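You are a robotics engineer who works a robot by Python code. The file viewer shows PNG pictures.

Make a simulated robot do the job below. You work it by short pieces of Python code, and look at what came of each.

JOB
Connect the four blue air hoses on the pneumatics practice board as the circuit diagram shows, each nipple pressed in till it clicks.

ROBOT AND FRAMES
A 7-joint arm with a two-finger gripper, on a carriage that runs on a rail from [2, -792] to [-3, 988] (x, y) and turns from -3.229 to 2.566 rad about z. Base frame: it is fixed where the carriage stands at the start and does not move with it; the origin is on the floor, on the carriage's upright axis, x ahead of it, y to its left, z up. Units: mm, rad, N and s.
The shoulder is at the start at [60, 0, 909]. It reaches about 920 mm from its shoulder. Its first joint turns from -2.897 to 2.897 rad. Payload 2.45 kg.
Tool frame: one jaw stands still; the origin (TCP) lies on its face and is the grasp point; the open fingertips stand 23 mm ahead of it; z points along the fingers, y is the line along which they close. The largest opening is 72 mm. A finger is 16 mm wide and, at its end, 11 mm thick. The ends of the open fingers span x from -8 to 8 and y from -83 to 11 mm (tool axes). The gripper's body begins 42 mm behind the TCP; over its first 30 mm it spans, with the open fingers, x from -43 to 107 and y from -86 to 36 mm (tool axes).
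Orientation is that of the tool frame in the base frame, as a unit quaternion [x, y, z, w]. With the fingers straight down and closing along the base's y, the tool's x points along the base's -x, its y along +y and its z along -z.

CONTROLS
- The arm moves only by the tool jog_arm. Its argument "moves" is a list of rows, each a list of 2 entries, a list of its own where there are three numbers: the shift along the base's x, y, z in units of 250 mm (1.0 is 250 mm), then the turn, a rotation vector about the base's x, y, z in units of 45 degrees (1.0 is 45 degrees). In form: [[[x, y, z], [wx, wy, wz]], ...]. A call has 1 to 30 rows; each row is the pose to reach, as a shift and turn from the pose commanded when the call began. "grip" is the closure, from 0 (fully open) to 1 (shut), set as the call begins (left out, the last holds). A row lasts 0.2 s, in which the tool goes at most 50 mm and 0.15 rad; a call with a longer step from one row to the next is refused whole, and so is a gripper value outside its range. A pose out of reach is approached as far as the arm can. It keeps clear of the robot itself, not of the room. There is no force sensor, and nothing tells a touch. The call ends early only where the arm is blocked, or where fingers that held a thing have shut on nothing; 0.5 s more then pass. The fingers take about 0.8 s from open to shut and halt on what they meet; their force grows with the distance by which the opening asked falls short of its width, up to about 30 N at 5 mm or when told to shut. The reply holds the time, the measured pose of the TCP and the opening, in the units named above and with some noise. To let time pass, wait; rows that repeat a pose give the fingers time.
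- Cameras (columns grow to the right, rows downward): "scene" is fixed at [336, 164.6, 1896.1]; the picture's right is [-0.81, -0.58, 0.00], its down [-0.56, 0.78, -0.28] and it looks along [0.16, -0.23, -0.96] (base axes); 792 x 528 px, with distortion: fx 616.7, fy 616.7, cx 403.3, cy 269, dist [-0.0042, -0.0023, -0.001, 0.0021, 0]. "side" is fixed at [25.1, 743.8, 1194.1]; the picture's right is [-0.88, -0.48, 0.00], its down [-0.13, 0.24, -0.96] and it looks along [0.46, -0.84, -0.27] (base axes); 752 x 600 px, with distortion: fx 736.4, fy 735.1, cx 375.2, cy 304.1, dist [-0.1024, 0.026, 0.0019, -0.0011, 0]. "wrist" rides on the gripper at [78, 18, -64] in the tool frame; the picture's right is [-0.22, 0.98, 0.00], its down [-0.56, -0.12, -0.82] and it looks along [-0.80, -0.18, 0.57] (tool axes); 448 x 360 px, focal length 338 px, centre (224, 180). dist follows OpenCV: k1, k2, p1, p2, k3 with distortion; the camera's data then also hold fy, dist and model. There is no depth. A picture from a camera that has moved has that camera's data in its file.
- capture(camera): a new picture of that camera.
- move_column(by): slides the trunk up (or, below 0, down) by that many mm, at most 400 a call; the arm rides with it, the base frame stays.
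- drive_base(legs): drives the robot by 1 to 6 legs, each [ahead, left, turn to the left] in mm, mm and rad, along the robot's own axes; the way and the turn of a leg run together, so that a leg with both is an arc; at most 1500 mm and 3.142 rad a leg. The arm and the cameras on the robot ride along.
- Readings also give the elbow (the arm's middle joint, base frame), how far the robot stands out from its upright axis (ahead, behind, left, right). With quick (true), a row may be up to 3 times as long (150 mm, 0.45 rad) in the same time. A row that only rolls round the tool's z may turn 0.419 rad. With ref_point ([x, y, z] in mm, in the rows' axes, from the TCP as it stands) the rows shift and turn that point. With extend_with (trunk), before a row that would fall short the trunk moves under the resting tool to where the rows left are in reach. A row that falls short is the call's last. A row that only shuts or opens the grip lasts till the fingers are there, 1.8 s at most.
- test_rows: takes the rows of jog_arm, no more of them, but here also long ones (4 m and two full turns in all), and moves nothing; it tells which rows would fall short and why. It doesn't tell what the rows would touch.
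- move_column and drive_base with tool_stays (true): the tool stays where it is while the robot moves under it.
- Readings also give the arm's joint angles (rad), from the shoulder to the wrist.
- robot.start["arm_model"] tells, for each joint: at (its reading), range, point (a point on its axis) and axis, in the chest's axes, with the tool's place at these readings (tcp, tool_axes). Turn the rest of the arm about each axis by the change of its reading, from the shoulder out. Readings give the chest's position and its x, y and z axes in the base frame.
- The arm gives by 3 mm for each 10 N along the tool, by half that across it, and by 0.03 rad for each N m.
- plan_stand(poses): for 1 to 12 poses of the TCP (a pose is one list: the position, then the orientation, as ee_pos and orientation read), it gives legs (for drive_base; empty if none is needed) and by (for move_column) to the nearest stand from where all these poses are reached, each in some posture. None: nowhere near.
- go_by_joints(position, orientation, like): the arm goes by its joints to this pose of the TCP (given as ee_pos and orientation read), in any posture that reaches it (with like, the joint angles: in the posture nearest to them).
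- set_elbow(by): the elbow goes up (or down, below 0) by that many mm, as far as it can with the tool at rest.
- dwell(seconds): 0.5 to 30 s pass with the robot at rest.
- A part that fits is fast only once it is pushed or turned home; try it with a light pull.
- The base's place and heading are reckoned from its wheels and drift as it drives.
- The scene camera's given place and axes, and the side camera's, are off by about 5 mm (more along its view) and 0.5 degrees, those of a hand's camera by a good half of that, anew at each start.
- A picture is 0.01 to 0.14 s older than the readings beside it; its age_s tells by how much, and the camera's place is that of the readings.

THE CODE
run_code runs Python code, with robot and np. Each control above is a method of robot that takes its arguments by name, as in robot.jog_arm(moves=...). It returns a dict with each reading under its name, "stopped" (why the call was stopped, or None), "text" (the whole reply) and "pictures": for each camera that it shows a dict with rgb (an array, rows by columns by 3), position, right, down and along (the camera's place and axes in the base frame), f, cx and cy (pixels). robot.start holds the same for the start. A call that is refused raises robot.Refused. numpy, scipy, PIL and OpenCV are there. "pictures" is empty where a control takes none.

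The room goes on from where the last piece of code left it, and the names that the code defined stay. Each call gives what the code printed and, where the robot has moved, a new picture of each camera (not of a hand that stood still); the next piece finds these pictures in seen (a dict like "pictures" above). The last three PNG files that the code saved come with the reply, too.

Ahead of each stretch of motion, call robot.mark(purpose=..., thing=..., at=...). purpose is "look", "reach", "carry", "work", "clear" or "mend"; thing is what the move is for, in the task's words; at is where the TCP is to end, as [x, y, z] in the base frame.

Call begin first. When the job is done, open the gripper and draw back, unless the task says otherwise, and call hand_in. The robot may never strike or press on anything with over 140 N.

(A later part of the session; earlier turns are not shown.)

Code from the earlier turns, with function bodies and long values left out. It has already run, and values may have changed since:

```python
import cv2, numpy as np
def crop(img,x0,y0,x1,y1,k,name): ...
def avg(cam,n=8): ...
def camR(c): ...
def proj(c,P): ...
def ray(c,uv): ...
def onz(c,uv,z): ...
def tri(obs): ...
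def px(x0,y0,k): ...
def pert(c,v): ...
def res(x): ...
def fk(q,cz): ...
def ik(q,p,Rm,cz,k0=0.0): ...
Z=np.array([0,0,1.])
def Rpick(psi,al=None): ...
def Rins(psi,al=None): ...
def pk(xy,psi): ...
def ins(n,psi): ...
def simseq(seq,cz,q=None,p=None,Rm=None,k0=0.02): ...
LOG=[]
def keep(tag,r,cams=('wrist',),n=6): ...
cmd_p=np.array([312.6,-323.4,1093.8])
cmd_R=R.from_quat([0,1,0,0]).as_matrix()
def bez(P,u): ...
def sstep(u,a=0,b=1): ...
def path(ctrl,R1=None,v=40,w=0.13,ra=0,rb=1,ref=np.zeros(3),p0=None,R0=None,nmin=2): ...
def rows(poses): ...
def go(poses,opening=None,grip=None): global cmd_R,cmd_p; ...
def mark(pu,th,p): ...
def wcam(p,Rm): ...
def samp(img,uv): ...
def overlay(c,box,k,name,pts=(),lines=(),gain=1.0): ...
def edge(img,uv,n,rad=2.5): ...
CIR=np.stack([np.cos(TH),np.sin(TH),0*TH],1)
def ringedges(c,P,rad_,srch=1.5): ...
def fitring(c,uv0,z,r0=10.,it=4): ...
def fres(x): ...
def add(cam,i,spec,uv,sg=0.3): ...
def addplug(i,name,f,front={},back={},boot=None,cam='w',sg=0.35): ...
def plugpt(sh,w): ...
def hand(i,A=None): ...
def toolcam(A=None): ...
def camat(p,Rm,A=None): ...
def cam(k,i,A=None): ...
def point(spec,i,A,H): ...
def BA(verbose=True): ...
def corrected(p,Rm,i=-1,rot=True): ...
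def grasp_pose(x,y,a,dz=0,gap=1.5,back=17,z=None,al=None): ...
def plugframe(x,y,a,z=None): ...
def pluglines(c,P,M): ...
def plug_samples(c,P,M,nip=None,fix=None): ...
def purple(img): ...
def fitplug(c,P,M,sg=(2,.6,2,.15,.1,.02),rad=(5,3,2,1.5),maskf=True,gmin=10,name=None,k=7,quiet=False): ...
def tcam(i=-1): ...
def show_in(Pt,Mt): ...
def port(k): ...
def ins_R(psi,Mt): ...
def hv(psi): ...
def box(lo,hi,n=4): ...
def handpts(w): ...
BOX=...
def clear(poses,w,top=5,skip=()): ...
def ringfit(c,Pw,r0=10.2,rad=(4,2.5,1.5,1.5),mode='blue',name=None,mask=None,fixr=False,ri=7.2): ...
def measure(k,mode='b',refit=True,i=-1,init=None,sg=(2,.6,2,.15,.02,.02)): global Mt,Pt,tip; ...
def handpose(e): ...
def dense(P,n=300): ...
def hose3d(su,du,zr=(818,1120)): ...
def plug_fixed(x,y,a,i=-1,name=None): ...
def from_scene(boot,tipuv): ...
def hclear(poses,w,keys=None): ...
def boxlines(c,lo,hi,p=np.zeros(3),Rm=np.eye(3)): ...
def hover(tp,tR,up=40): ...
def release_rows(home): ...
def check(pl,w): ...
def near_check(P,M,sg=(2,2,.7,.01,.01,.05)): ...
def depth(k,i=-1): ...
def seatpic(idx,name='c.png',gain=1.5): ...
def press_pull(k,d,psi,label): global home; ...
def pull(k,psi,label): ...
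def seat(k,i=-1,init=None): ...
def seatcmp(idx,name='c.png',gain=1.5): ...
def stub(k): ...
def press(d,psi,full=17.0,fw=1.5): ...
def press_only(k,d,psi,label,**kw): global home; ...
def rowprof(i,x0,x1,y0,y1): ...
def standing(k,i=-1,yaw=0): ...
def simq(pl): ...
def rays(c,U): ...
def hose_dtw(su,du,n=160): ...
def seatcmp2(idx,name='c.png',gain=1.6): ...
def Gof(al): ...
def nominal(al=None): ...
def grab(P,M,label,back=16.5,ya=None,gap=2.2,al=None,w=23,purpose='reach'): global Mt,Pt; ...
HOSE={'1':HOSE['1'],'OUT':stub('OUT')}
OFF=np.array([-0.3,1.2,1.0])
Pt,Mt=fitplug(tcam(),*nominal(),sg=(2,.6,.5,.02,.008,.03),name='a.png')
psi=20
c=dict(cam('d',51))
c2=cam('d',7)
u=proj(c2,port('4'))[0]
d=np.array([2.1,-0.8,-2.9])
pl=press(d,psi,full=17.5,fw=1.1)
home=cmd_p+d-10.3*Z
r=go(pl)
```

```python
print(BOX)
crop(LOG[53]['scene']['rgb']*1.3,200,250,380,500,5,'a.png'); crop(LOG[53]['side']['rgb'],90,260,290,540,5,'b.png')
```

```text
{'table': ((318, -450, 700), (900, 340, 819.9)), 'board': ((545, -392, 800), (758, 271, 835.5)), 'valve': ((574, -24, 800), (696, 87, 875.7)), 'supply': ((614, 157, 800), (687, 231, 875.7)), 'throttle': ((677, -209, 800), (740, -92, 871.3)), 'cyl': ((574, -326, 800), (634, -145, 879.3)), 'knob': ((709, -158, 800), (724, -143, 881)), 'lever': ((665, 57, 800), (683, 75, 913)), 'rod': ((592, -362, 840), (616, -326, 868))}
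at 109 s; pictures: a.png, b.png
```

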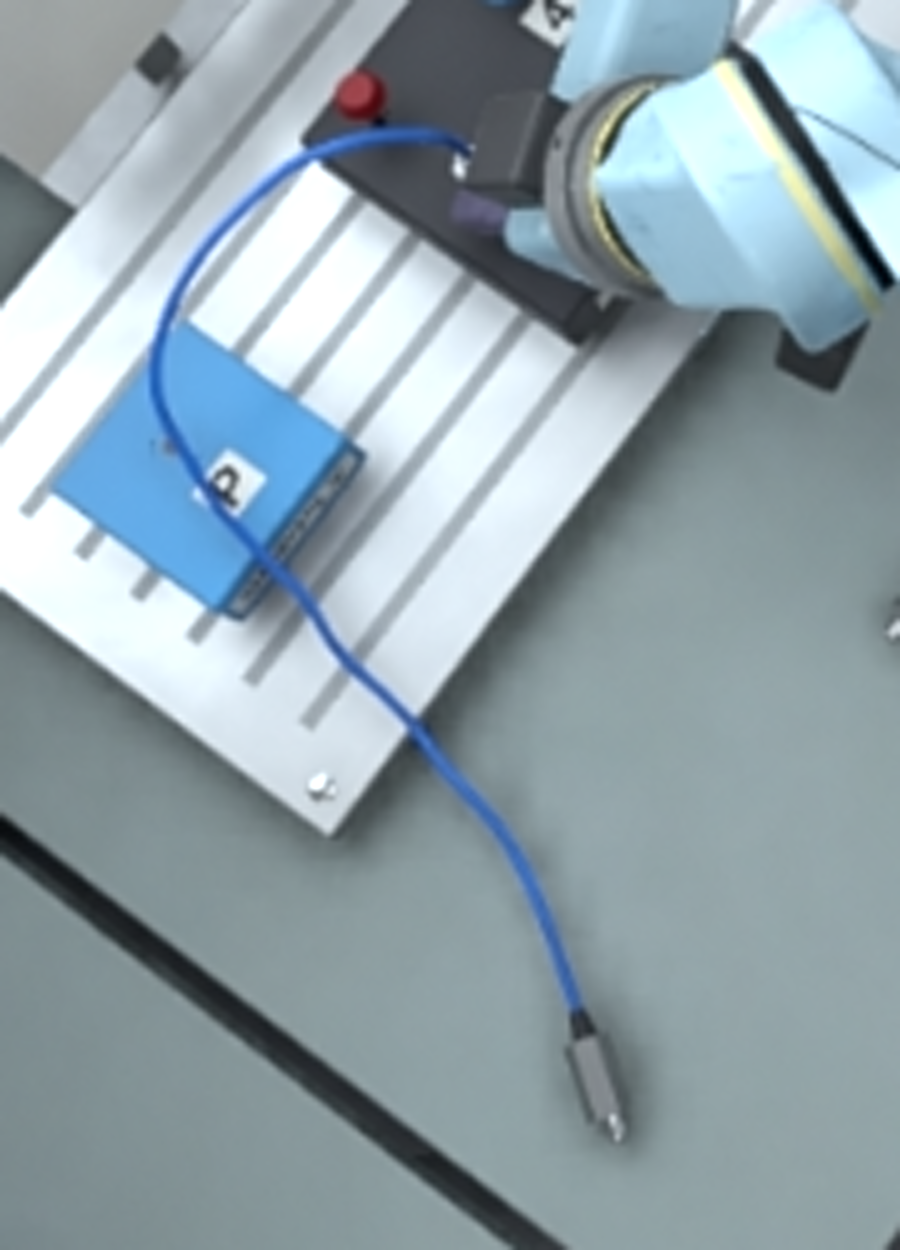

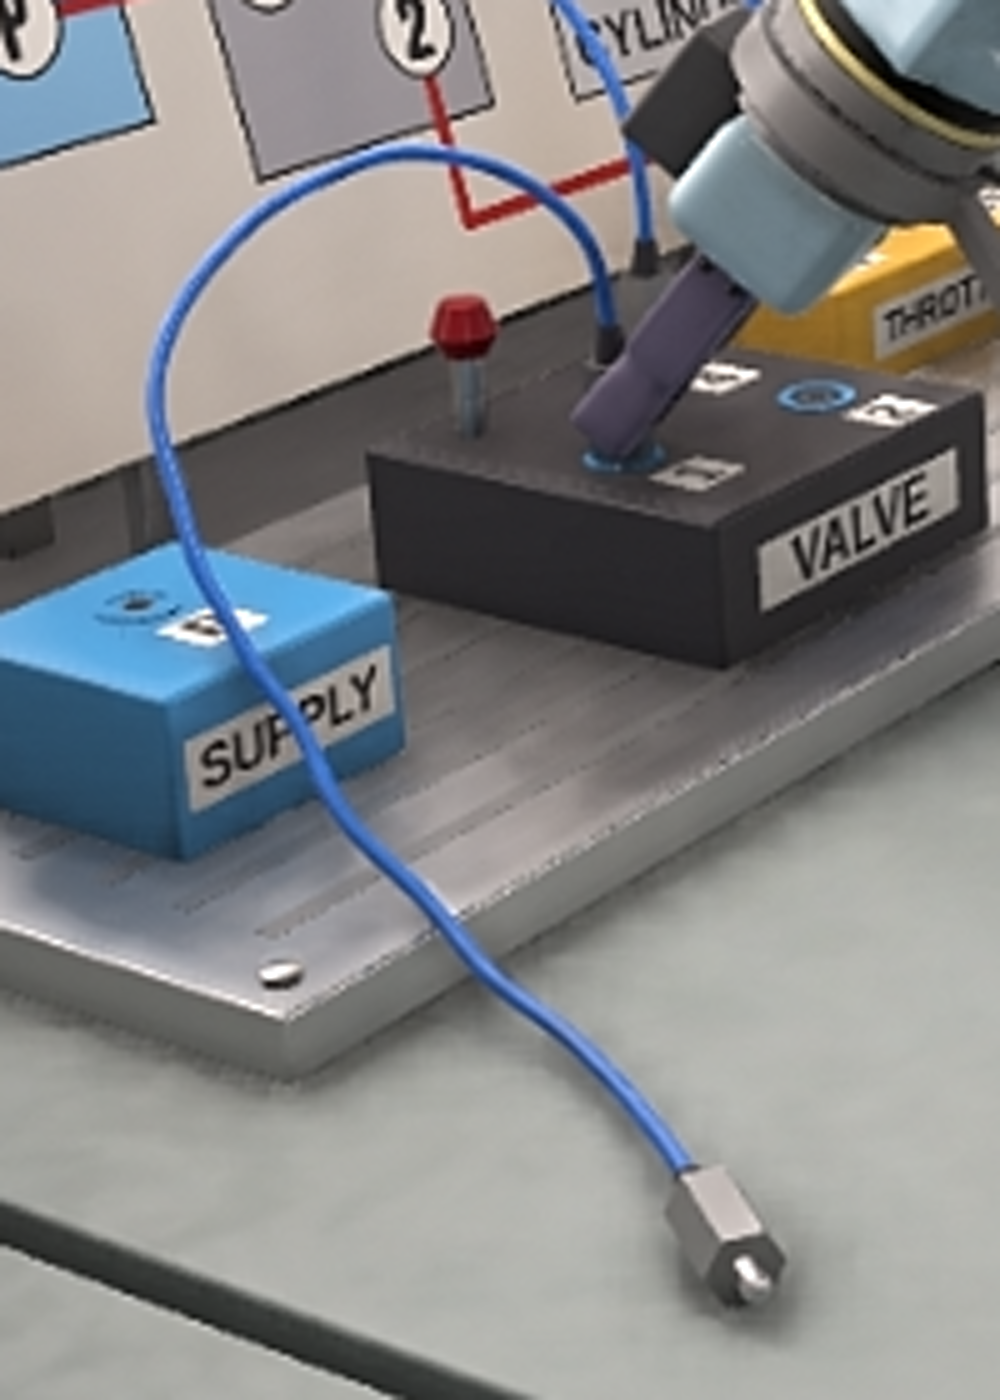

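```python
f=px(200,250,5); g=px(90,260,5)
pg=from_scene(f(578,1012),f(620,1140)); print(pg); pg=plug_fixed(*pg,i=53,name='a.png'); print(pg,np.degrees(pg[2]))
su=[f(*p) for p in [(470,152),(430,136),(370,137),(310,153),(250,195),(200,255),(168,320),(155,380),(168,430),(205,490),(255,548),(305,600),(345,660),(410,722),(460,785),(505,838),(540,910),(578,1012)]]
du=[g(*p) for p in [(610,328),(598,265),(565,212),(510,172),(450,155),(400,151),(330,172),(260,215),(195,280),(162,345),(153,410),(175,510),(205,585),(250,665),(300,730),(335,805),(415,890),(480,970),(560,1030),(625,1095),(685,1168)]]
HOSE['P1']=hose_dtw(su,du)
c=cam('d',53); P,M=plugframe(*pg); u=proj(c,P)[0]; overlay(c,(u[0]-30,u[1]-35,u[0]+30,u[1]+25),14,'b.png',lines=pluglines(c,P,M))
for al in [50,45,40,35]:
    tp,tR=grasp_pose(*pg,gap=2.2,al=np.radians(al)); pre=hover(tp,tR)+OFF
    rl=release_rows(home); p0=rl[-1][0]; pl=path([p0-110*cmd_R[:,2],pre+[0,-60,130],pre],tR,p0=p0,ra=.2,rb=.95,v=40)
    print('---',al); 
    try: check(rl+pl+[(tp,tR)],24)
    except AssertionError: print('unreach')
    print(simq(rl+pl)[[5,10,15,-1]].round(2))
print([j['range'] for j in robot.start['arm_model']['joints']] if 'joints' in robot.start['arm_model'] else robot.start['arm_model'].keys())
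```

```text
len 43.6 yaw 145.9
[414.49436252 285.95306265   2.54640336]
fit [-0.973 -0.285 -0.    -0.     0.    -0.008] sd [0.166 0.109 0.01  0.001 0.001 0.011] n 95 med 0.14 {'F0': 0.23, 'N': 0.02, 'L180': -0.19, 'F60': -0.2, 'L0': 0.1, 'B120': -0.05, 'F120': -0.12, 'L60': 0.06, 'B60': 0.01, 'B0': -0.15, 'L120': 0.07, 'T': 0.62}
[415.53826043 285.75814121   2.53823528] 145.4301691057078
len 434.0 [[631, 60, 913], [640, 71, 946], [658, 97, 961], [667, 131, 957], [665, 165, 944], [655, 188, 919], [633, 201, 893], [606, 207, 871], [577, 217, 852], [545, 223, 836], [511, 232, 828], [478, 246, 826], [447, 264, 828]]
--- 50
23 every row is in reach
clearance [(('fix', 'table'), (1.1, 22)), (('mov', 'table'), (1.1, 22)), (('mov', 'valve'), (8.1, 1)), (('fix', 'valve'), (8.5, 0)), (('motor', 'table'), (19.3, 22))]
hose 1 [(45, 'body'), (45, 'body'), (49, 'body'), (53, 'mov'), (60, 'mov'), (84, 'mov'), (111, 'mov'), (131, 'mov'), (149, 'mov'), (162, 'body'), (172, 'body'), (182, 'body'), (191, 'body'), (202, 'body'), (212, 'body'), (219, 'body'), (211, 'wrist'), (201, 'wrist'), (191, 'wrist'), (182, 'wrist'), (174, 'wrist'), (177, 'wrist'), (168, 'wrist')]
hose OUT [(194, 'body'), (195, 'body'), (197, 'body'), (199, 'body'), (202, 'body'), (219, 'body'), (242, 'body'), (258, 'body'), (274, 'body'), (288, 'body'), (302, 'body'), (316, 'body'), (327, 'body'), (338, 'body'), (349, 'wrist'), (346, 'wrist'), (344, 'wrist'), (344, 'wrist'), (340, 'wrist'), (340, 'wrist'), (346, 'wrist'), (353, 'wrist'), (351, 'wrist')]
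hose A [(140, 'body'), (141, 'body'), (142, 'body'), (143, 'body'), (144, 'body'), (157, 'body'), (176, 'body'), (191, 'body'), (205, 'body'), (219, 'body'), (232, 'body'), (244, 'body'), (256, 'body'), (267, 'body'), (280, 'body'), (291, 'wrist'), (291, 'wrist'), (292, 'wrist'), (294, 'wrist'), (296, 'wrist'), (303, 'wrist'), (310, 'wrist'), (305, 'wrist')]
hose P1 [(10, 'fix'), (11, 'fix'), (12, 'fix'), (11, 'mov'), (17, 'mov'), (38, 'mov'), (58, 'mov'), (73, 'mov'), (88, 'mov'), (102, 'mov'), (117, 'mov'), (131, 'motor'), (133, 'motor'), (131, 'fix'), (127, 'fix'), (120, 'fix'), (111, 'fix'), (100, 'fix'), (87, 'fix'), (69, 'fix'), (49, 'mov'), (35, 'mov'), (10, 'fix')]
[[ 0.28  0.11  0.38  1.75  0.05  0.73 -0.6 ]
 [ 0.1   0.17  0.4   1.49 -0.37  1.5  -0.2 ]
 [-0.02  0.35  0.42  1.32 -0.45  2.05  0.03]
 [-0.15  0.54  0.37  1.43 -0.09  2.01  0.36]]
--- 45
22 every row is in reach
clearance [(('fix', 'table'), (1.0, 21)), (('mov', 'table'), (1.0, 21)), (('mov', 'valve'), (8.1, 1)), (('fix', 'valve'), (8.5, 0)), (('mov', 'lever'), (24.6, 0))]
hose 1 [(45, 'body'), (45, 'body'), (49, 'body'), (53, 'mov'), (60, 'mov'), (85, 'mov'), (113, 'mov'), (134, 'mov'), (153, 'mov'), (167, 'body'), (178, 'body'), (189, 'body'), (200, 'body'), (211, 'body'), (222, 'body'), (227, 'motor'), (217, 'wrist'), (207, 'wrist'), (197, 'wrist'), (190, 'wrist'), (191, 'wrist'), (181, 'wrist')]
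hose OUT [(194, 'body'), (195, 'body'), (197, 'body'), (199, 'body'), (203, 'body'), (220, 'body'), (244, 'body'), (262, 'body'), (278, 'body'), (294, 'body'), (309, 'body'), (324, 'body'), (336, 'body'), (349, 'body'), (358, 'wrist'), (356, 'wrist'), (355, 'wrist'), (354, 'wrist'), (352, 'wrist'), (356, 'wrist'), (363, 'wrist'), (361, 'wrist')]
hose A [(140, 'body'), (141, 'body'), (142, 'body'), (143, 'body'), (144, 'body'), (158, 'body'), (178, 'body'), (194, 'body'), (209, 'body'), (224, 'body'), (238, 'body'), (252, 'body'), (265, 'body'), (278, 'body'), (291, 'body'), (301, 'wrist'), (301, 'wrist'), (303, 'wrist'), (306, 'wrist'), (312, 'wrist'), (319, 'wrist'), (314, 'wrist')]
hose P1 [(10, 'fix'), (11, 'fix'), (12, 'fix'), (11, 'mov'), (17, 'mov'), (39, 'mov'), (60, 'mov'), (76, 'mov'), (92, 'mov'), (107, 'mov'), (123, 'mov'), (135, 'fix'), (133, 'fix'), (129, 'fix'), (123, 'fix'), (115, 'fix'), (103, 'fix'), (89, 'fix'), (70, 'fix'), (49, 'mov'), (35, 'mov'), (11, 'fix')]
[[ 0.28  0.1   0.38  1.75  0.05  0.73 -0.59]
 [ 0.09  0.17  0.4   1.49 -0.39  1.52 -0.16]
 [-0.04  0.35  0.42  1.33 -0.44  2.03  0.11]
 [-0.15  0.52  0.39  1.43 -0.13  1.95  0.41]]
--- 40
22 every row is in reach
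clearance [(('fix', 'table'), (1.0, 21)), (('mov', 'table'), (1.0, 21)), (('mov', 'valve'), (8.1, 1)), (('fix', 'valve'), (8.5, 0)), (('mov', 'lever'), (24.6, 0))]
hose 1 [(45, 'body'), (45, 'body'), (49, 'body'), (53, 'mov'), (60, 'mov'), (83, 'mov'), (112, 'mov'), (133, 'mov'), (153, 'mov'), (169, 'body'), (181, 'body'), (192, 'body'), (203, 'body'), (215, 'body'), (226, 'body'), (234, 'motor'), (232, 'wrist'), (222, 'wrist'), (212, 'wrist'), (207, 'wrist'), (208, 'wrist'), (196, 'wrist')]
hose OUT [(194, 'body'), (195, 'body'), (197, 'body'), (199, 'body'), (202, 'body'), (219, 'body'), (243, 'body'), (262, 'body'), (279, 'body'), (295, 'body'), (311, 'body'), (326, 'body'), (340, 'body'), (353, 'body'), (366, 'body'), (367, 'wrist'), (366, 'wrist'), (367, 'wrist'), (366, 'wrist'), (369, 'wrist'), (375, 'wrist'), (372, 'wrist')]
hose A [(140, 'body'), (141, 'body'), (142, 'body'), (143, 'body'), (144, 'body'), (157, 'body'), (178, 'body'), (194, 'body'), (209, 'body'), (225, 'body'), (240, 'body'), (254, 'body'), (268, 'body'), (281, 'body'), (295, 'body'), (309, 'body'), (312, 'wrist'), (314, 'wrist'), (318, 'wrist'), (323, 'wrist'), (329, 'wrist'), (323, 'wrist')]
hose P1 [(10, 'fix'), (11, 'fix'), (12, 'fix'), (11, 'mov'), (17, 'mov'), (38, 'mov'), (59, 'mov'), (76, 'mov'), (91, 'mov'), (107, 'mov'), (123, 'mov'), (135, 'fix'), (133, 'fix'), (129, 'fix'), (123, 'fix'), (115, 'fix'), (103, 'fix'), (89, 'fix'), (70, 'fix'), (48, 'mov'), (35, 'mov'), (12, 'fix')]
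[[ 0.28  0.11  0.38  1.75  0.05  0.73 -0.6 ]
 [ 0.09  0.15  0.41  1.51 -0.39  1.47 -0.13]
 [-0.05  0.33  0.43  1.35 -0.45  1.97  0.15]
 [-0.16  0.49  0.4   1.44 -0.17  1.9   0.47]]
--- 35
21 every row is in reach
clearance [(('fix', 'table'), (1.0, 20)), (('mov', 'table'), (1.0, 20)), (('mov', 'valve'), (8.1, 1)), (('fix', 'valve'), (8.5, 0)), (('mov', 'lever'), (24.6, 0))]
hose 1 [(45, 'body'), (45, 'body'), (49, 'body'), (53, 'mov'), (60, 'mov'), (85, 'mov'), (115, 'mov'), (137, 'mov'), (158, 'mov'), (175, 'body'), (188, 'body'), (200, 'body'), (213, 'body'), (226, 'body'), (237, 'motor'), (244, 'motor'), (239, 'wrist'), (228, 'wrist'), (222, 'wrist'), (224, 'wrist'), (212, 'wrist')]
hose OUT [(194, 'body'), (195, 'body'), (197, 'body'), (199, 'body'), (203, 'body'), (220, 'body'), (246, 'body'), (266, 'body'), (284, 'body'), (302, 'body'), (319, 'body'), (336, 'body'), (352, 'body'), (366, 'body'), (379, 'wrist'), (379, 'wrist'), (379, 'wrist'), (381, 'wrist'), (383, 'wrist'), (389, 'wrist'), (385, 'wrist')]
hose A [(140, 'body'), (141, 'body'), (142, 'body'), (143, 'body'), (144, 'body'), (158, 'body'), (180, 'body'), (197, 'body'), (214, 'body'), (231, 'body'), (248, 'body'), (264, 'body'), (279, 'body'), (294, 'body'), (309, 'body'), (322, 'wrist'), (324, 'wrist'), (328, 'wrist'), (335, 'wrist'), (341, 'wrist'), (334, 'wrist')]
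hose P1 [(10, 'fix'), (11, 'fix'), (12, 'fix'), (11, 'mov'), (17, 'mov'), (39, 'mov'), (61, 'mov'), (79, 'mov'), (96, 'mov'), (112, 'mov'), (129, 'mov'), (135, 'fix'), (132, 'fix'), (127, 'fix'), (118, 'fix'), (106, 'fix'), (91, 'fix'), (71, 'fix'), (48, 'mov'), (35, 'mov'), (14, 'fix')]
[[ 0.28  0.1   0.38  1.75  0.05  0.73 -0.59]
 [ 0.07  0.15  0.41  1.51 -0.41  1.48 -0.08]
 [-0.08  0.34  0.43  1.36 -0.44  1.95  0.25]
 [-0.17  0.47  0.42  1.44 -0.21  1.84  0.52]]
dict_keys(['at', 'range', 'point', 'axis', 'slides', 'tcp', 'tool_axes'])
at 109 s; pictures: scene, wrist, side, a.png, b.png
```

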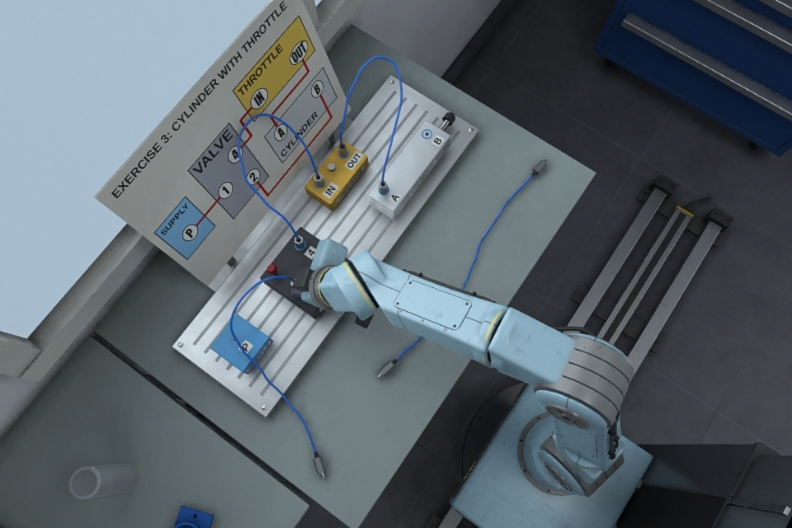

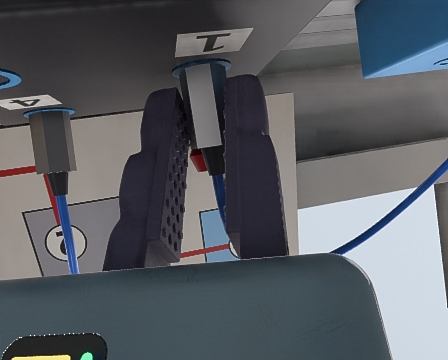

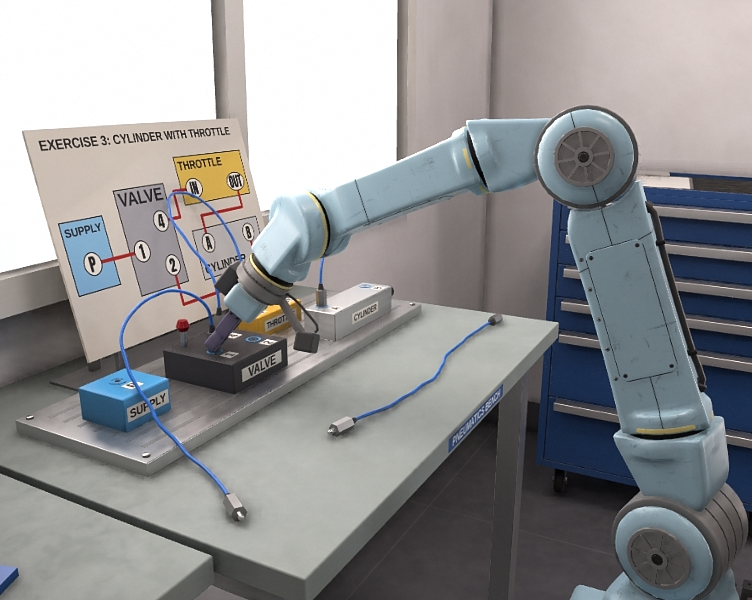

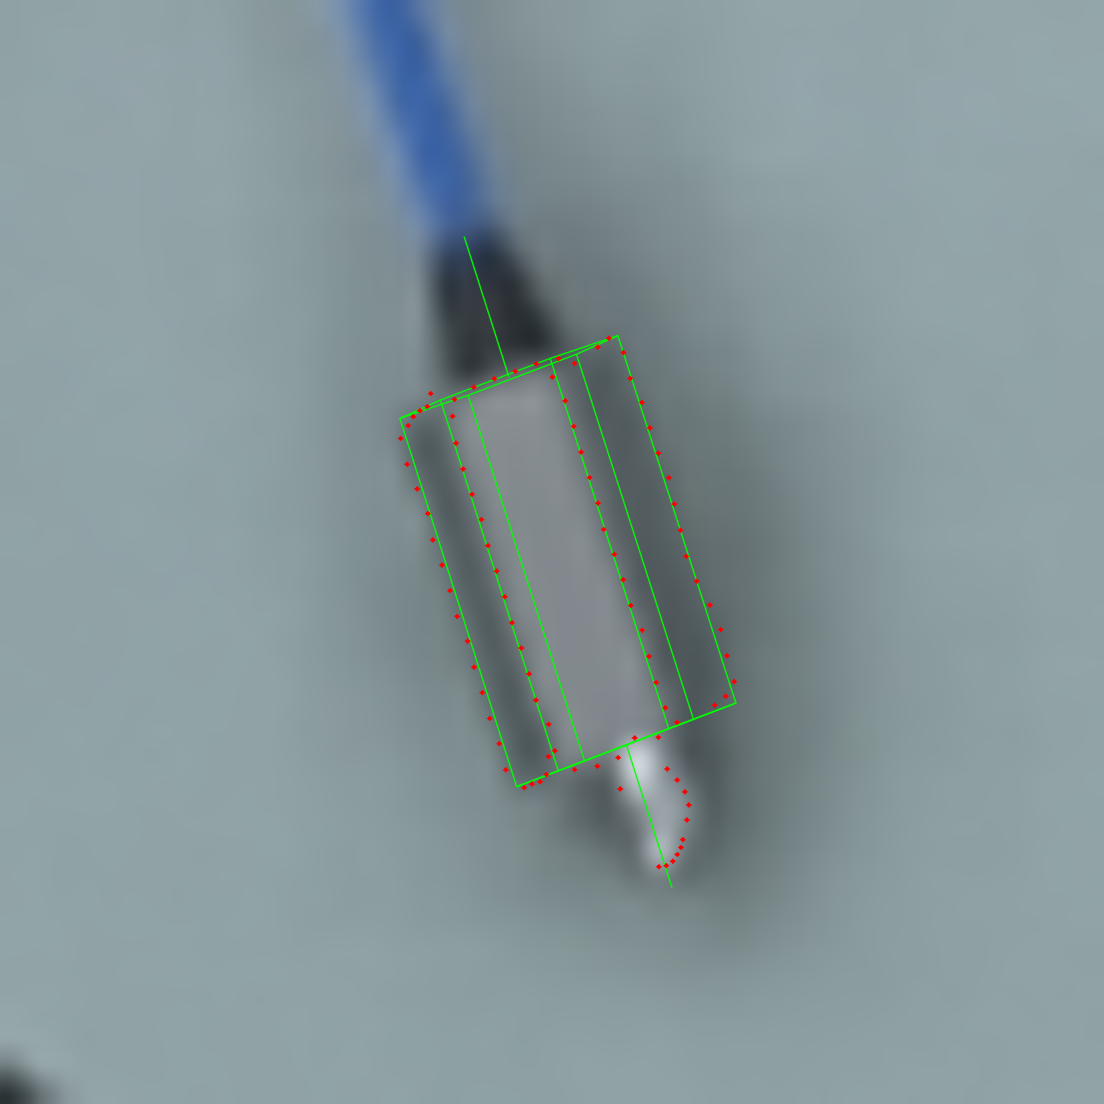

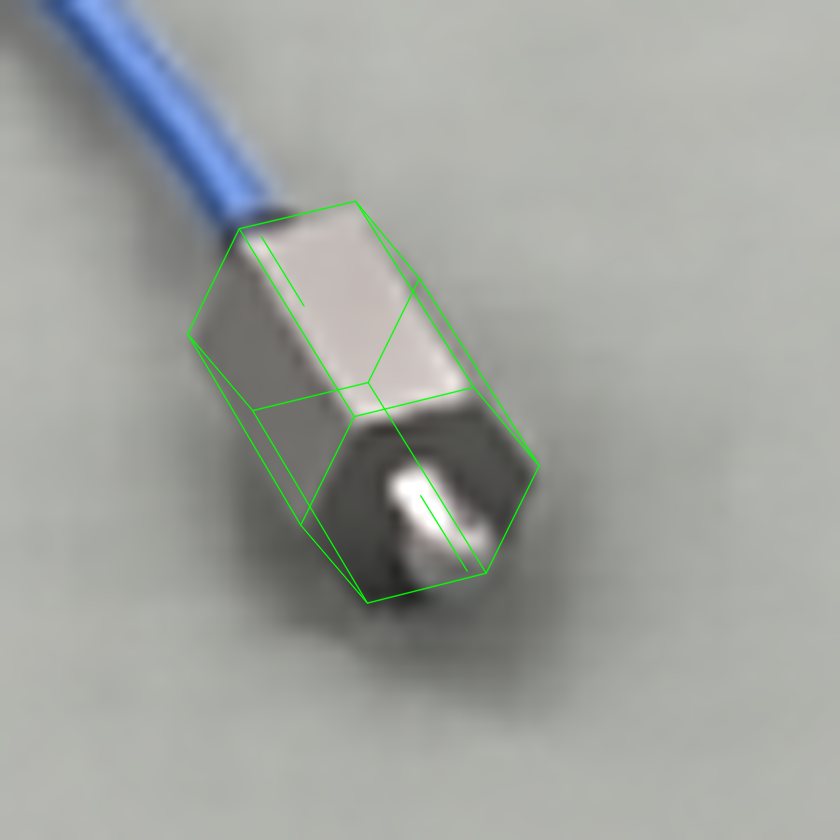

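```python
print(np.round(robot.start['arm_model']['range'],2).tolist())
for al in [50,45]:
    al_=np.radians(al); Pn,Mn=nominal(al_); tn=Pn+9.5*Mn[:,0]
    for ps in [-10,-25,-40,-55]:
        Rm=Rins(ps,al_); p=port('P')-9.5*Z-Rm@tn
        q,e_=ik(LOG[-1]['q'].copy(),p,Rm,749)
        print(al,ps,np.round(q,2),np.round(e_,2)); clear([(p,Rm)],15); hclear([(p,Rm)],15,['1'])
```

```text
[[-2.86, 2.86], [-1.47, 2.06], [-2.57, 2.57], [0.03, 2.57], [-2.86, 2.86], [-2.86, 2.86], [-3.0, 3.0]]
50 -10 [-0.52  0.43 -0.11  1.44 -0.73  0.86  0.66] 0.0
clearance [(('fix', 'supply'), (6.3, 0)), (('mov', 'supply'), (6.3, 0)), (('fix', 'board'), (46.5, 0)), (('mov', 'board'), (46.5, 0)), (('body', 'supply'), (47.5, 0))]
hose 1 [(142, 'body')]
50 -25 [-0.54  0.49 -0.08  1.33 -0.93  1.11  0.89] 0.0
clearance [(('fix', 'supply'), (6.3, 0)), (('mov', 'supply'), (6.3, 0)), (('fix', 'board'), (46.5, 0)), (('mov', 'board'), (46.5, 0)), (('body', 'supply'), (47.1, 0))]
hose 1 [(158, 'body')]
50 -40 [ 0.06  1.15  1.8   1.18  2.44 -2.86 -0.24] 0.0
clearance [(('fix', 'supply'), (6.3, 0)), (('mov', 'supply'), (6.3, 0)), (('fix', 'board'), (46.5, 0)), (('mov', 'board'), (46.5, 0)), (('body', 'supply'), (47.1, 0))]
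hose 1 [(175, 'mov')]
50 -55 [ 2.41 -0.7   2.57  0.96  2.86 -1.72 -1.18] 0.51
clearance [(('fix', 'supply'), (6.3, 0)), (('mov', 'supply'), (6.3, 0)), (('fix', 'board'), (46.5, 0)), (('mov', 'board'), (46.5, 0)), (('body', 'supply'), (47.2, 0))]
hose 1 [(178, 'mov')]
45 -10 [-0.6   0.41 -0.21  1.51 -0.78  0.74  0.8 ] 0.0
clearance [(('fix', 'supply'), (6.4, 0)), (('mov', 'supply'), (6.4, 0)), (('cam', 'board'), (41.2, 0)), (('body', 'supply'), (43.3, 0)), (('fix', 'board'), (46.6, 0))]
hose 1 [(145, 'body')]
45 -25 [-0.29  0.49  0.33  1.4  -1.31  1.19  1.1 ] 0.0
clearance [(('fix', 'supply'), (6.4, 0)), (('mov', 'supply'), (6.4, 0)), (('cam', 'board'), (38.6, 0)), (('body', 'supply'), (42.5, 0)), (('fix', 'board'), (46.6, 0))]
hose 1 [(162, 'body')]
45 -40 [ 2.29 -0.62  2.57  1.23 -0.77  1.21  0.96] 0.0
clearance [(('fix', 'supply'), (6.4, 0)), (('mov', 'supply'), (6.4, 0)), (('body', 'supply'), (42.5, 0)), (('cam', 'board'), (43.2, 0)), (('fix', 'board'), (46.6, 0))]
hose 1 [(175, 'mov')]
45 -55 [ 2.33 -0.74  2.56  1.02 -0.85  1.54  0.98] 0.0
clearance [(('fix', 'supply'), (6.4, 0)), (('mov', 'supply'), (6.4, 0)), (('body', 'supply'), (42.7, 0)), (('fix', 'board'), (46.6, 0)), (('mov', 'board'), (46.6, 0))]
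hose 1 [(178, 'mov')]
at 109 s; pictures: none, as the robot has not moved
```

```python
tp,tR=grasp_pose(*pg,gap=2.2); pre=hover(tp,tR)+OFF
rl=release_rows(home); p0=rl[-1][0]; pl=path([p0-100*cmd_R[:,2],pre+[0,-50,105],pre],tR,p0=p0,ra=.2,rb=.95,v=40)
check(rl+pl,24)
mark('clear','let go of the nipple in valve port 1',pl[1][0]); go(rl+pl[:2],opening=23.5)
mark('reach','third blue air hose, its free nipple',pre); r=go(pl[2:]); keep('pre8',r,('wrist','scene','side'))
pg=plug_fixed(*pg,i=len(LOG)-1); print(pg)
P,M=fitplug(cam('w',len(LOG)-1),*plugframe(*pg),sg=(3,3,.5,.03,.02,.1),name='a.png'); print(P,np.degrees(np.arctan2(M[1,0],M[0,0])))
```

```text
21 every row is in reach
clearance [(('mov', 'valve'), (8.1, 1)), (('fix', 'valve'), (8.5, 0)), (('mov', 'lever'), (24.6, 0)), (('fix', 'lever'), (31.5, 0)), (('fix', 'table'), (42.1, 20))]
hose 1 [(45, 'body'), (45, 'body'), (49, 'body'), (53, 'mov'), (61, 'mov'), (88, 'mov'), (114, 'mov'), (134, 'mov'), (150, 'body'), (161, 'body'), (171, 'body'), (182, 'body'), (194, 'body'), (205, 'body'), (214, 'body'), (210, 'wrist'), (200, 'wrist'), (191, 'wrist'), (182, 'wrist'), (174, 'wrist'), (177, 'wrist')]
hose OUT [(194, 'body'), (195, 'body'), (197, 'body'), (199, 'body'), (203, 'body'), (225, 'body'), (246, 'body'), (263, 'body'), (279, 'body'), (295, 'body'), (310, 'body'), (322, 'body'), (335, 'body'), (347, 'body'), (346, 'wrist'), (345, 'wrist'), (345, 'wrist'), (342, 'wrist'), (341, 'wrist'), (345, 'wrist'), (353, 'wrist')]
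hose A [(140, 'body'), (141, 'body'), (142, 'body'), (143, 'body'), (145, 'body'), (162, 'body'), (181, 'body'), (197, 'body'), (212, 'body'), (226, 'body'), (239, 'body'), (252, 'body'), (265, 'body'), (278, 'body'), (290, 'wrist'), (291, 'wrist'), (293, 'wrist'), (296, 'wrist'), (297, 'wrist'), (302, 'wrist'), (310, 'wrist')]
hose P1 [(10, 'fix'), (11, 'fix'), (12, 'fix'), (11, 'mov'), (17, 'mov'), (39, 'mov'), (57, 'mov'), (73, 'mov'), (89, 'mov'), (105, 'mov'), (122, 'motor'), (123, 'fix'), (119, 'fix'), (116, 'fix'), (109, 'fix'), (102, 'fix'), (92, 'fix'), (80, 'fix'), (65, 'fix'), (49, 'mov'), (35, 'mov')]
pre8 54 stop None t 114.5 p [455.3 285.  879.8] p-cmd [ 0.27  0.93 -3.12] rot [-0.0016  0.0008  0.0039] w 23.8 q [-0.155  0.539  0.361  1.433 -0.093  2.012  0.349] chest [  0.1  -0.  747.6]
   cam in tool [ 79.75  16.44 -64.93] [-0.7998 -0.1763  0.5736]
fit [-0.353 -0.124 -0.    -0.     0.     0.008] sd [0.34  0.214 0.01  0.001 0.001 0.016] n 79 med 0.18 {'F0': -0.31, 'N': 0.07, 'L180': -0.15, 'F60': -0.35, 'L0': -0.03, 'B120': -0.41, 'F120': -0.27, 'L60': 0.18, 'L120': -0.06, 'B0': -0.42, 'T': 0.49}
[415.82192902 285.54701429   2.54626497]
fit [ 0.985  0.288  1.049 -0.001  0.007 -0.002] sd [0.11  0.125 0.483 0.008 0.011 0.004] n 95 med 0.12 {'F0': 0.17, 'N': 0.09, 'L180': -0.02, 'F60': -0.01, 'L0': -0.02, 'B120': -0.1, 'F120': 0.0, 'L60': 0.18, 'B60': -0.02, 'B0': 0.47, 'L120': -0.12, 'T': -0.04}
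[414.86250104 285.88655137 828.03482383] 145.78691834113857
at 114 s; pictures: scene, wrist, side, a.png
```

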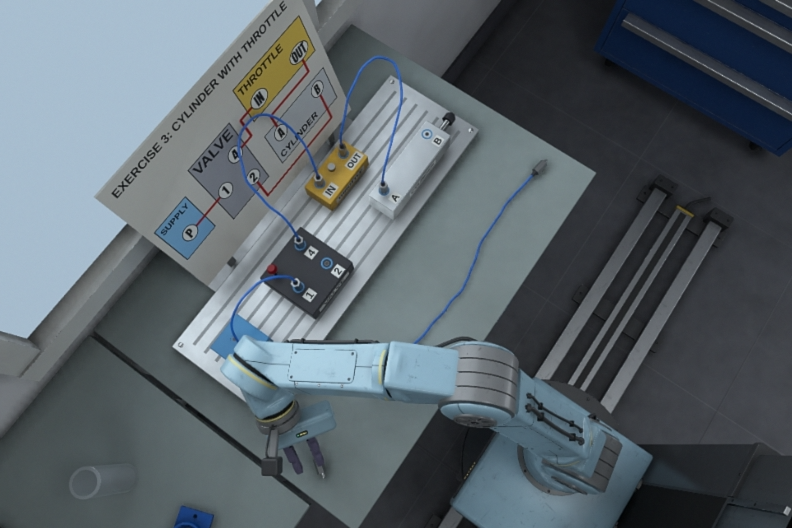

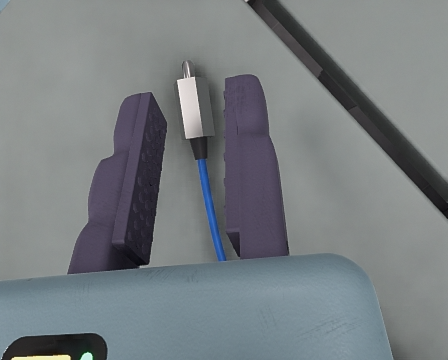

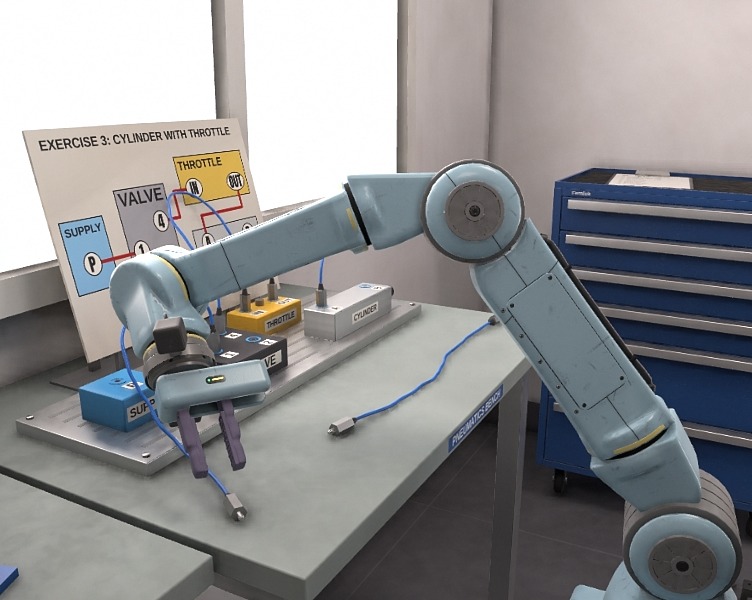

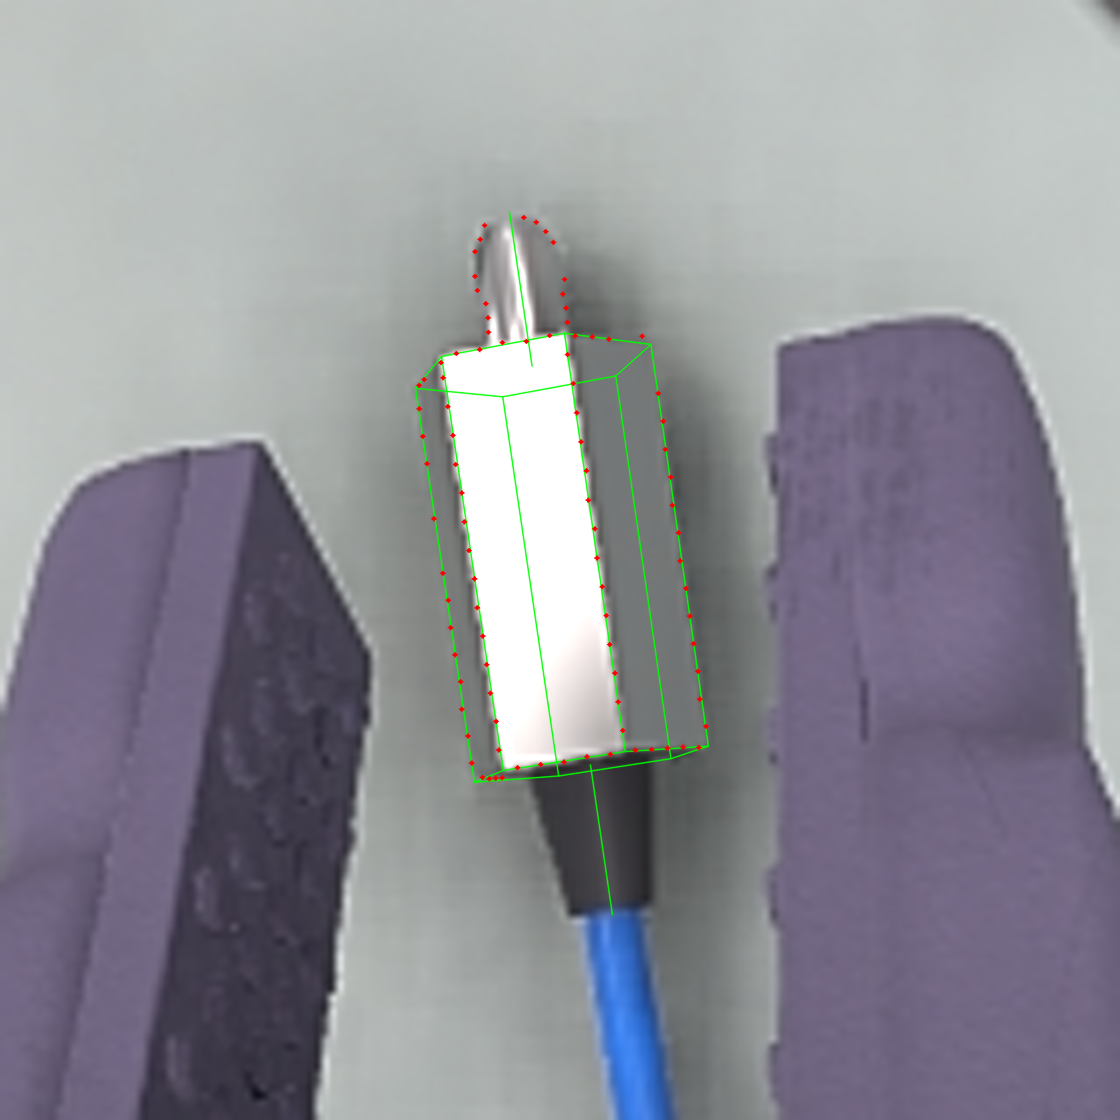

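```python
grab(P,M,'third blue air hose, its free nipple')
```

```text
clearance [(('motor', 'board'), (32.6, 0)), (('wrist', 'board'), (40.9, 0)), (('wrist', 'supply'), (43.0, 0)), (('body', 'board'), (46.7, 0)), (('fix', 'board'), (67.6, 0))]
g 55 stop None t 115.8 p [445.1 277.  844.8] p-cmd [ 1.15 -1.14  0.88] rot [ 0.0004 -0.0017 -0.0016] w 23.8 q [-0.154  0.538  0.34   1.548 -0.031  1.89   0.328] chest [  0.1  -0.  747.6]
   cam in tool [ 77.61  17.57 -64.13] [-0.7997 -0.1785  0.5734]
centre [-4.4  -9.94 20.16] tip [12.64 -9.99 40.78] alpha 50.44 side -0.11
shift to ideal [-1.7  -0.34 -1.51]
c 56 stop None t 116.5 p [442.3 279.  843.2] p-cmd [0.47 0.92 1.08] rot [ 0.0013 -0.002  -0.0041] w 14.3 q [-0.154  0.534  0.339  1.56  -0.023  1.88   0.328] chest [  0.   -0.1 747.6]
   cam in tool [ 77.28  16.12 -64.97] [-0.8005 -0.1784  0.5723]
fit [-0.029 -0.089 -0.027  0.     0.011 -0.004] sd [0.081 0.087 0.321 0.008 0.009 0.003] n 75 med 0.18 {'F0': 0.21, 'N': 0.25, 'L180': 0.54, 'F60': 0.01, 'L0': -0.11, 'F120': -0.04, 'L60': 0.16, 'B60': -0.18, 'B0': 0.11, 'L120': -0.08, 'T': -0.0}
centre [-4.06 -7.31 18.25] tip [12.91 -7.19 38.93] alpha 50.63 side 0.26
at 117 s; pictures: scene, wrist, side, a.png
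```

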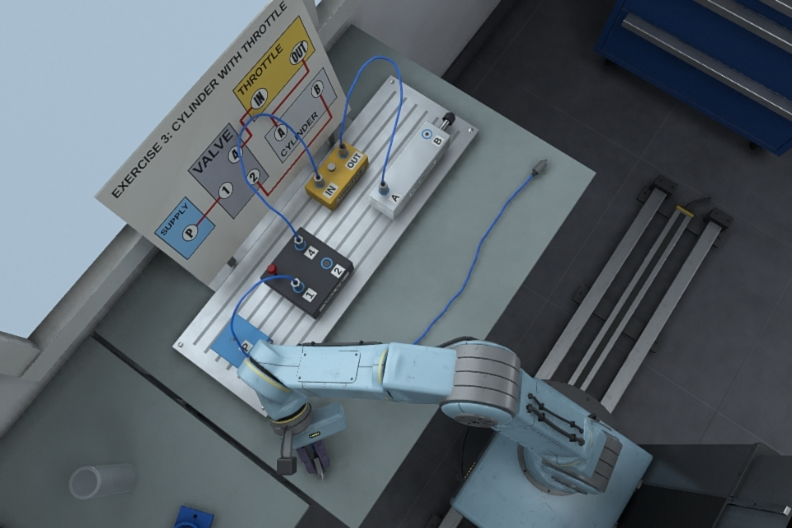

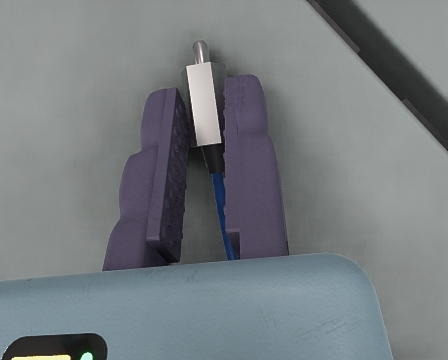

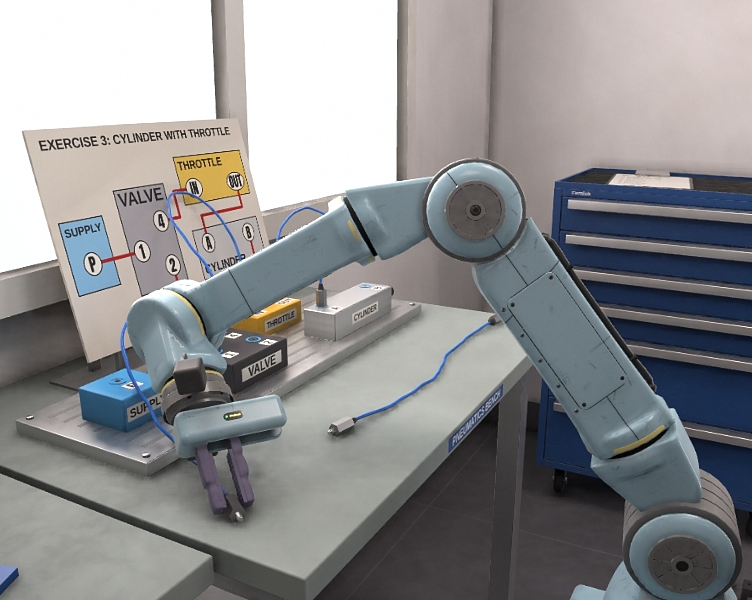

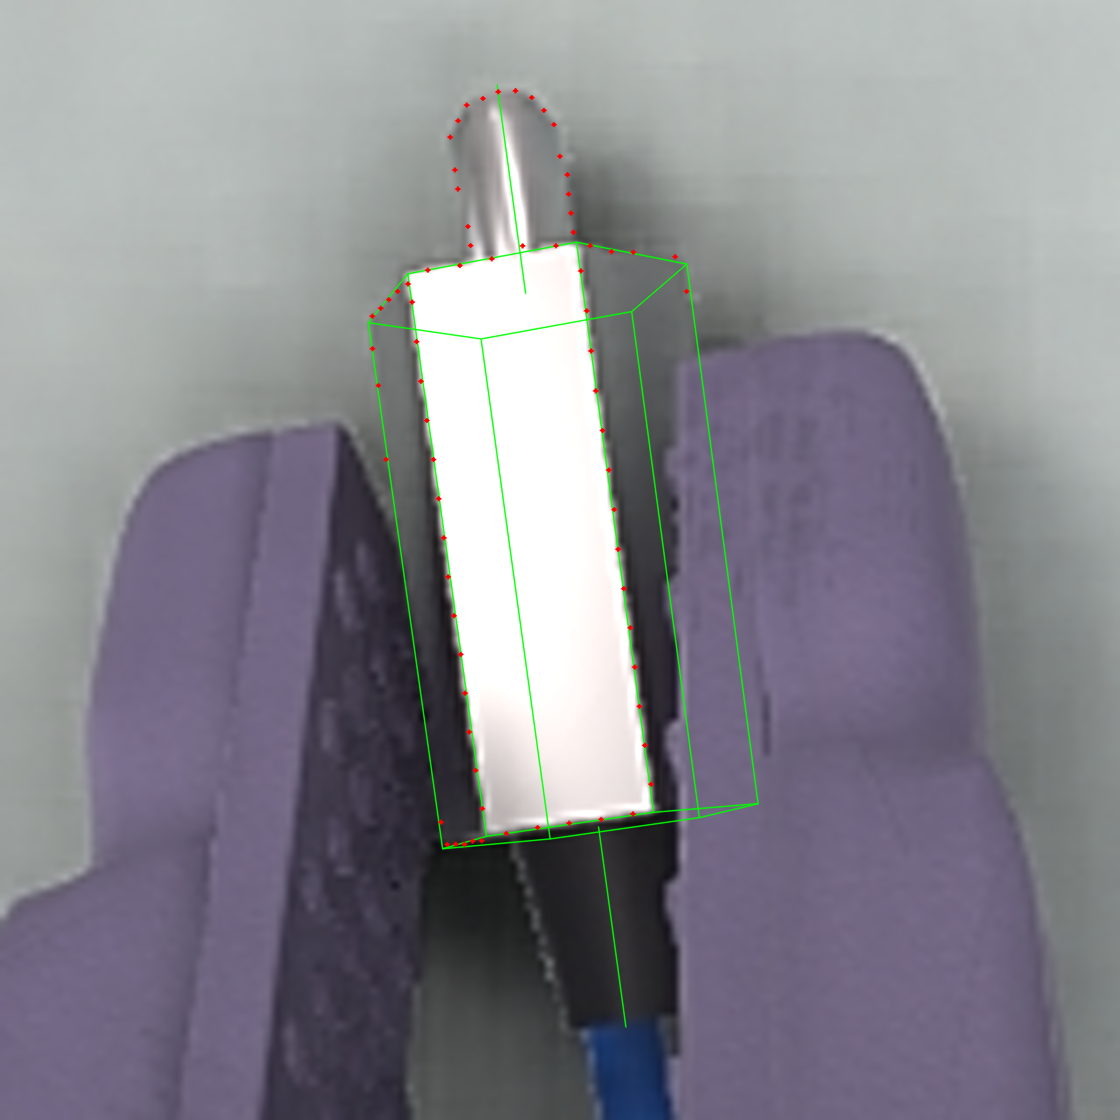

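```python
tip=Pt+9.5*Mt[:,0]; psi=-35; R1=ins_R(psi,Mt); t0=cmd_p+cmd_R@tip; goal=port('P')+5*Z+OFF
pl=path([t0+[15,-5,140],np.array([540,255,1020.]),goal+[-15,8,100],goal],R1,ref=tip,ra=0.06,rb=0.7,v=35,w=0.12)
check(pl,15); print(simq(pl)[::4].round(2),simq(pl)[-1].round(2))
for p_,R_ in pl: print((p_+R_@tip).round(0),np.linalg.norm(p_+R_@(Pt-36*Mt[:,0])-port('1')-36*Z).round(), end=' ')
```

```text
19 every row is in reach
clearance [(('fix', 'table'), (16.5, 0)), (('mov', 'table'), (16.5, 0)), (('fix', 'supply'), (21.8, 18)), (('mov', 'supply'), (21.9, 18)), (('motor', 'table'), (34.7, 0))]
hose 1 [(171, 'wrist'), (177, 'wrist'), (201, 'wrist'), (224, 'wrist'), (246, 'wrist'), (268, 'motor'), (272, 'motor'), (274, 'motor'), (277, 'motor'), (279, 'motor'), (274, 'mov'), (265, 'mov'), (255, 'mov'), (243, 'mov'), (227, 'mov'), (204, 'mov'), (188, 'mov'), (178, 'mov'), (173, 'body')]
hose OUT [(351, 'wrist'), (350, 'wrist'), (360, 'wrist'), (378, 'wrist'), (394, 'wrist'), (411, 'wrist'), (430, 'wrist'), (435, 'body'), (434, 'body'), (432, 'body'), (431, 'body'), (428, 'body'), (425, 'body'), (419, 'body'), (407, 'mov'), (386, 'body'), (368, 'body'), (359, 'body'), (357, 'body')]
hose A [(305, 'wrist'), (305, 'wrist'), (316, 'wrist'), (331, 'wrist'), (347, 'wrist'), (365, 'wrist'), (369, 'body'), (372, 'body'), (372, 'body'), (372, 'body'), (371, 'body'), (370, 'body'), (368, 'body'), (364, 'body'), (356, 'body'), (340, 'body'), (327, 'body'), (321, 'body'), (319, 'body')]
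hose P1 [(19, 'mov'), (37, 'mov'), (64, 'mov'), (87, 'mov'), (106, 'mov'), (122, 'mov'), (135, 'mov'), (141, 'fix'), (143, 'fix'), (143, 'fix'), (138, 'fix'), (132, 'fix'), (123, 'fix'), (111, 'fix'), (90, 'mov'), (57, 'mov'), (24, 'mov'), (0, 'mov'), (0, 'mov')]
[[-0.15  0.53  0.35  1.53 -0.05  1.93  0.33]
 [-0.22  0.47  0.34  1.16 -0.45  2.17  0.41]
 [-0.37  0.47  0.27  0.94 -0.87  2.2   0.42]
 [-0.49  0.45  0.19  0.98 -1.13  1.92  0.6 ]
 [-0.44  0.53  0.17  1.1  -1.2   1.55  0.85]] [-0.4   0.55  0.18  1.18 -1.19  1.43  0.96]
[409. 293. 842.] 283.0 [415. 291. 869.] 272.0 [427. 287. 897.] 259.0 [439. 283. 917.] 250.0 [451. 279. 932.] 244.0 [463. 275. 944.] 239.0 [476. 271. 953.] 235.0 [488. 267. 961.] 231.0 [502. 262. 968.] 228.0 [515. 257. 972.] 225.0 [529. 252. 976.] 222.0 [544. 246. 977.] 218.0 [560. 240. 977.] 212.0 [578. 233. 975.] 205.0 [600. 223. 967.] 192.0 [627. 212. 949.] 172.0 [647. 202. 924.] 153.0 [658. 197. 897.] 142.0 [661. 196. 882.] 139.0
at 117 s; pictures: scene, wrist, side
```

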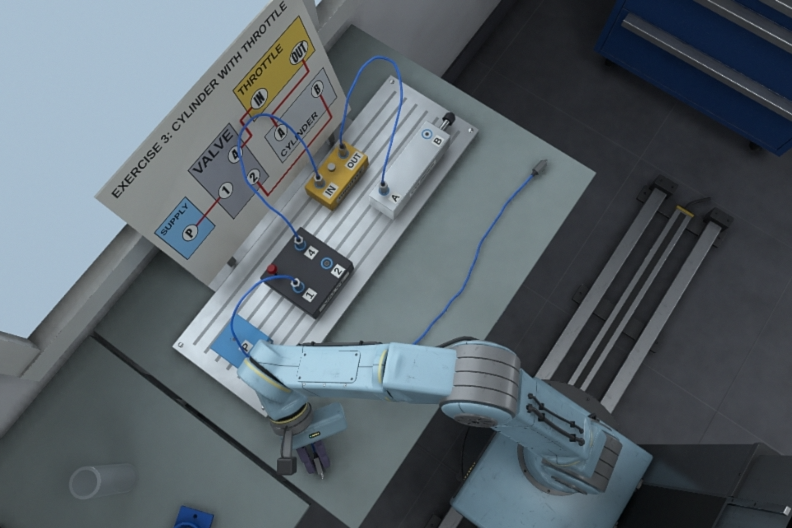

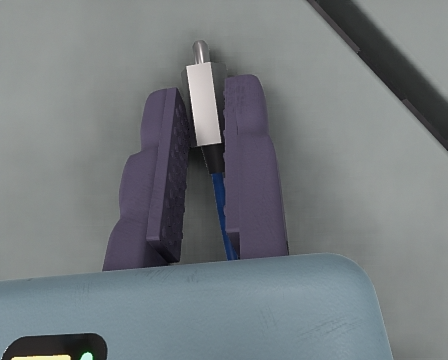

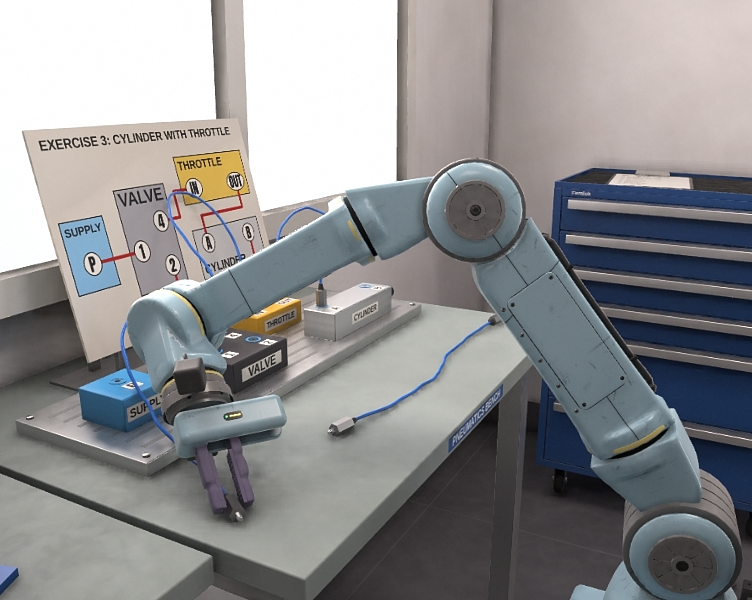

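```python
mark('carry','third blue air hose, nipple to supply port P',pl[-1][0])
r=go(pl); keep('overP',r,('wrist','scene','side'),n=10)
Pt0,Mt0=Pt.copy(),Mt.copy()
Pt,Mt=fitplug(tcam(),Pt,Mt,sg=(2,.6,1,.15,.02,.03)); show_in(Pt,Mt); tip=Pt+9.5*Mt[:,0]
i=len(LOG)-1; hp,hR=hand(i); T=hp+hR@tip; print('port-tip',port('P')-T,hR@Mt[:,0])
c=cam('w',i); overlay(c,(130,0,280,165),7,'a.png',lines=[proj(c,port('P')+10.2*CIR)]+pluglines(c,hp+hR@Pt,hR@Mt),gain=1.2)
c=cam('d',i); u=proj(c,port('P'))[0]; overlay(c,(u[0]-35,u[1]-55,u[0]+35,u[1]+15),14,'b.png',lines=[proj(c,port('P')+10.2*CIR)]+pluglines(c,hp+hR@Pt,hR@Mt),gain=1.2)
```

```text
overP 57 stop None t 120.7 p [651.6 208.9 919. ] p-cmd [-1.46 -1.09 -1.37] rot [-0.0012  0.0034 -0.0044] w 14.3 q [-0.398  0.552  0.192  1.189 -1.194  1.436  0.958] chest [  0.5   0.1 749.1]
   cam in tool [ 78.16  16.74 -63.97] [-0.7986 -0.1776  0.5751]
fit [ 0.1    0.132 -0.379  0.008 -0.008 -0.004] sd [0.08  0.088 0.339 0.009 0.008 0.003] n 83 med 0.12 {'F0': -0.02, 'N': 0.02, 'L180': -0.14, 'F60': 0.09, 'L0': 0.02, 'B120': 0.3, 'F120': -0.05, 'L60': 0.09, 'B60': 0.11, 'B0': -0.24, 'L120': -0.06, 'T': 0.02}
centre [-4.29 -7.44 18.57] tip [12.84 -7.23 39.11] alpha 50.18 side 0.46
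port-tip [ 1.97673003 -0.03200251 -4.78215096] [-0.00874802  0.0075255  -0.99993342]
at 121 s; pictures: scene, wrist, side, a.png, b.png
```

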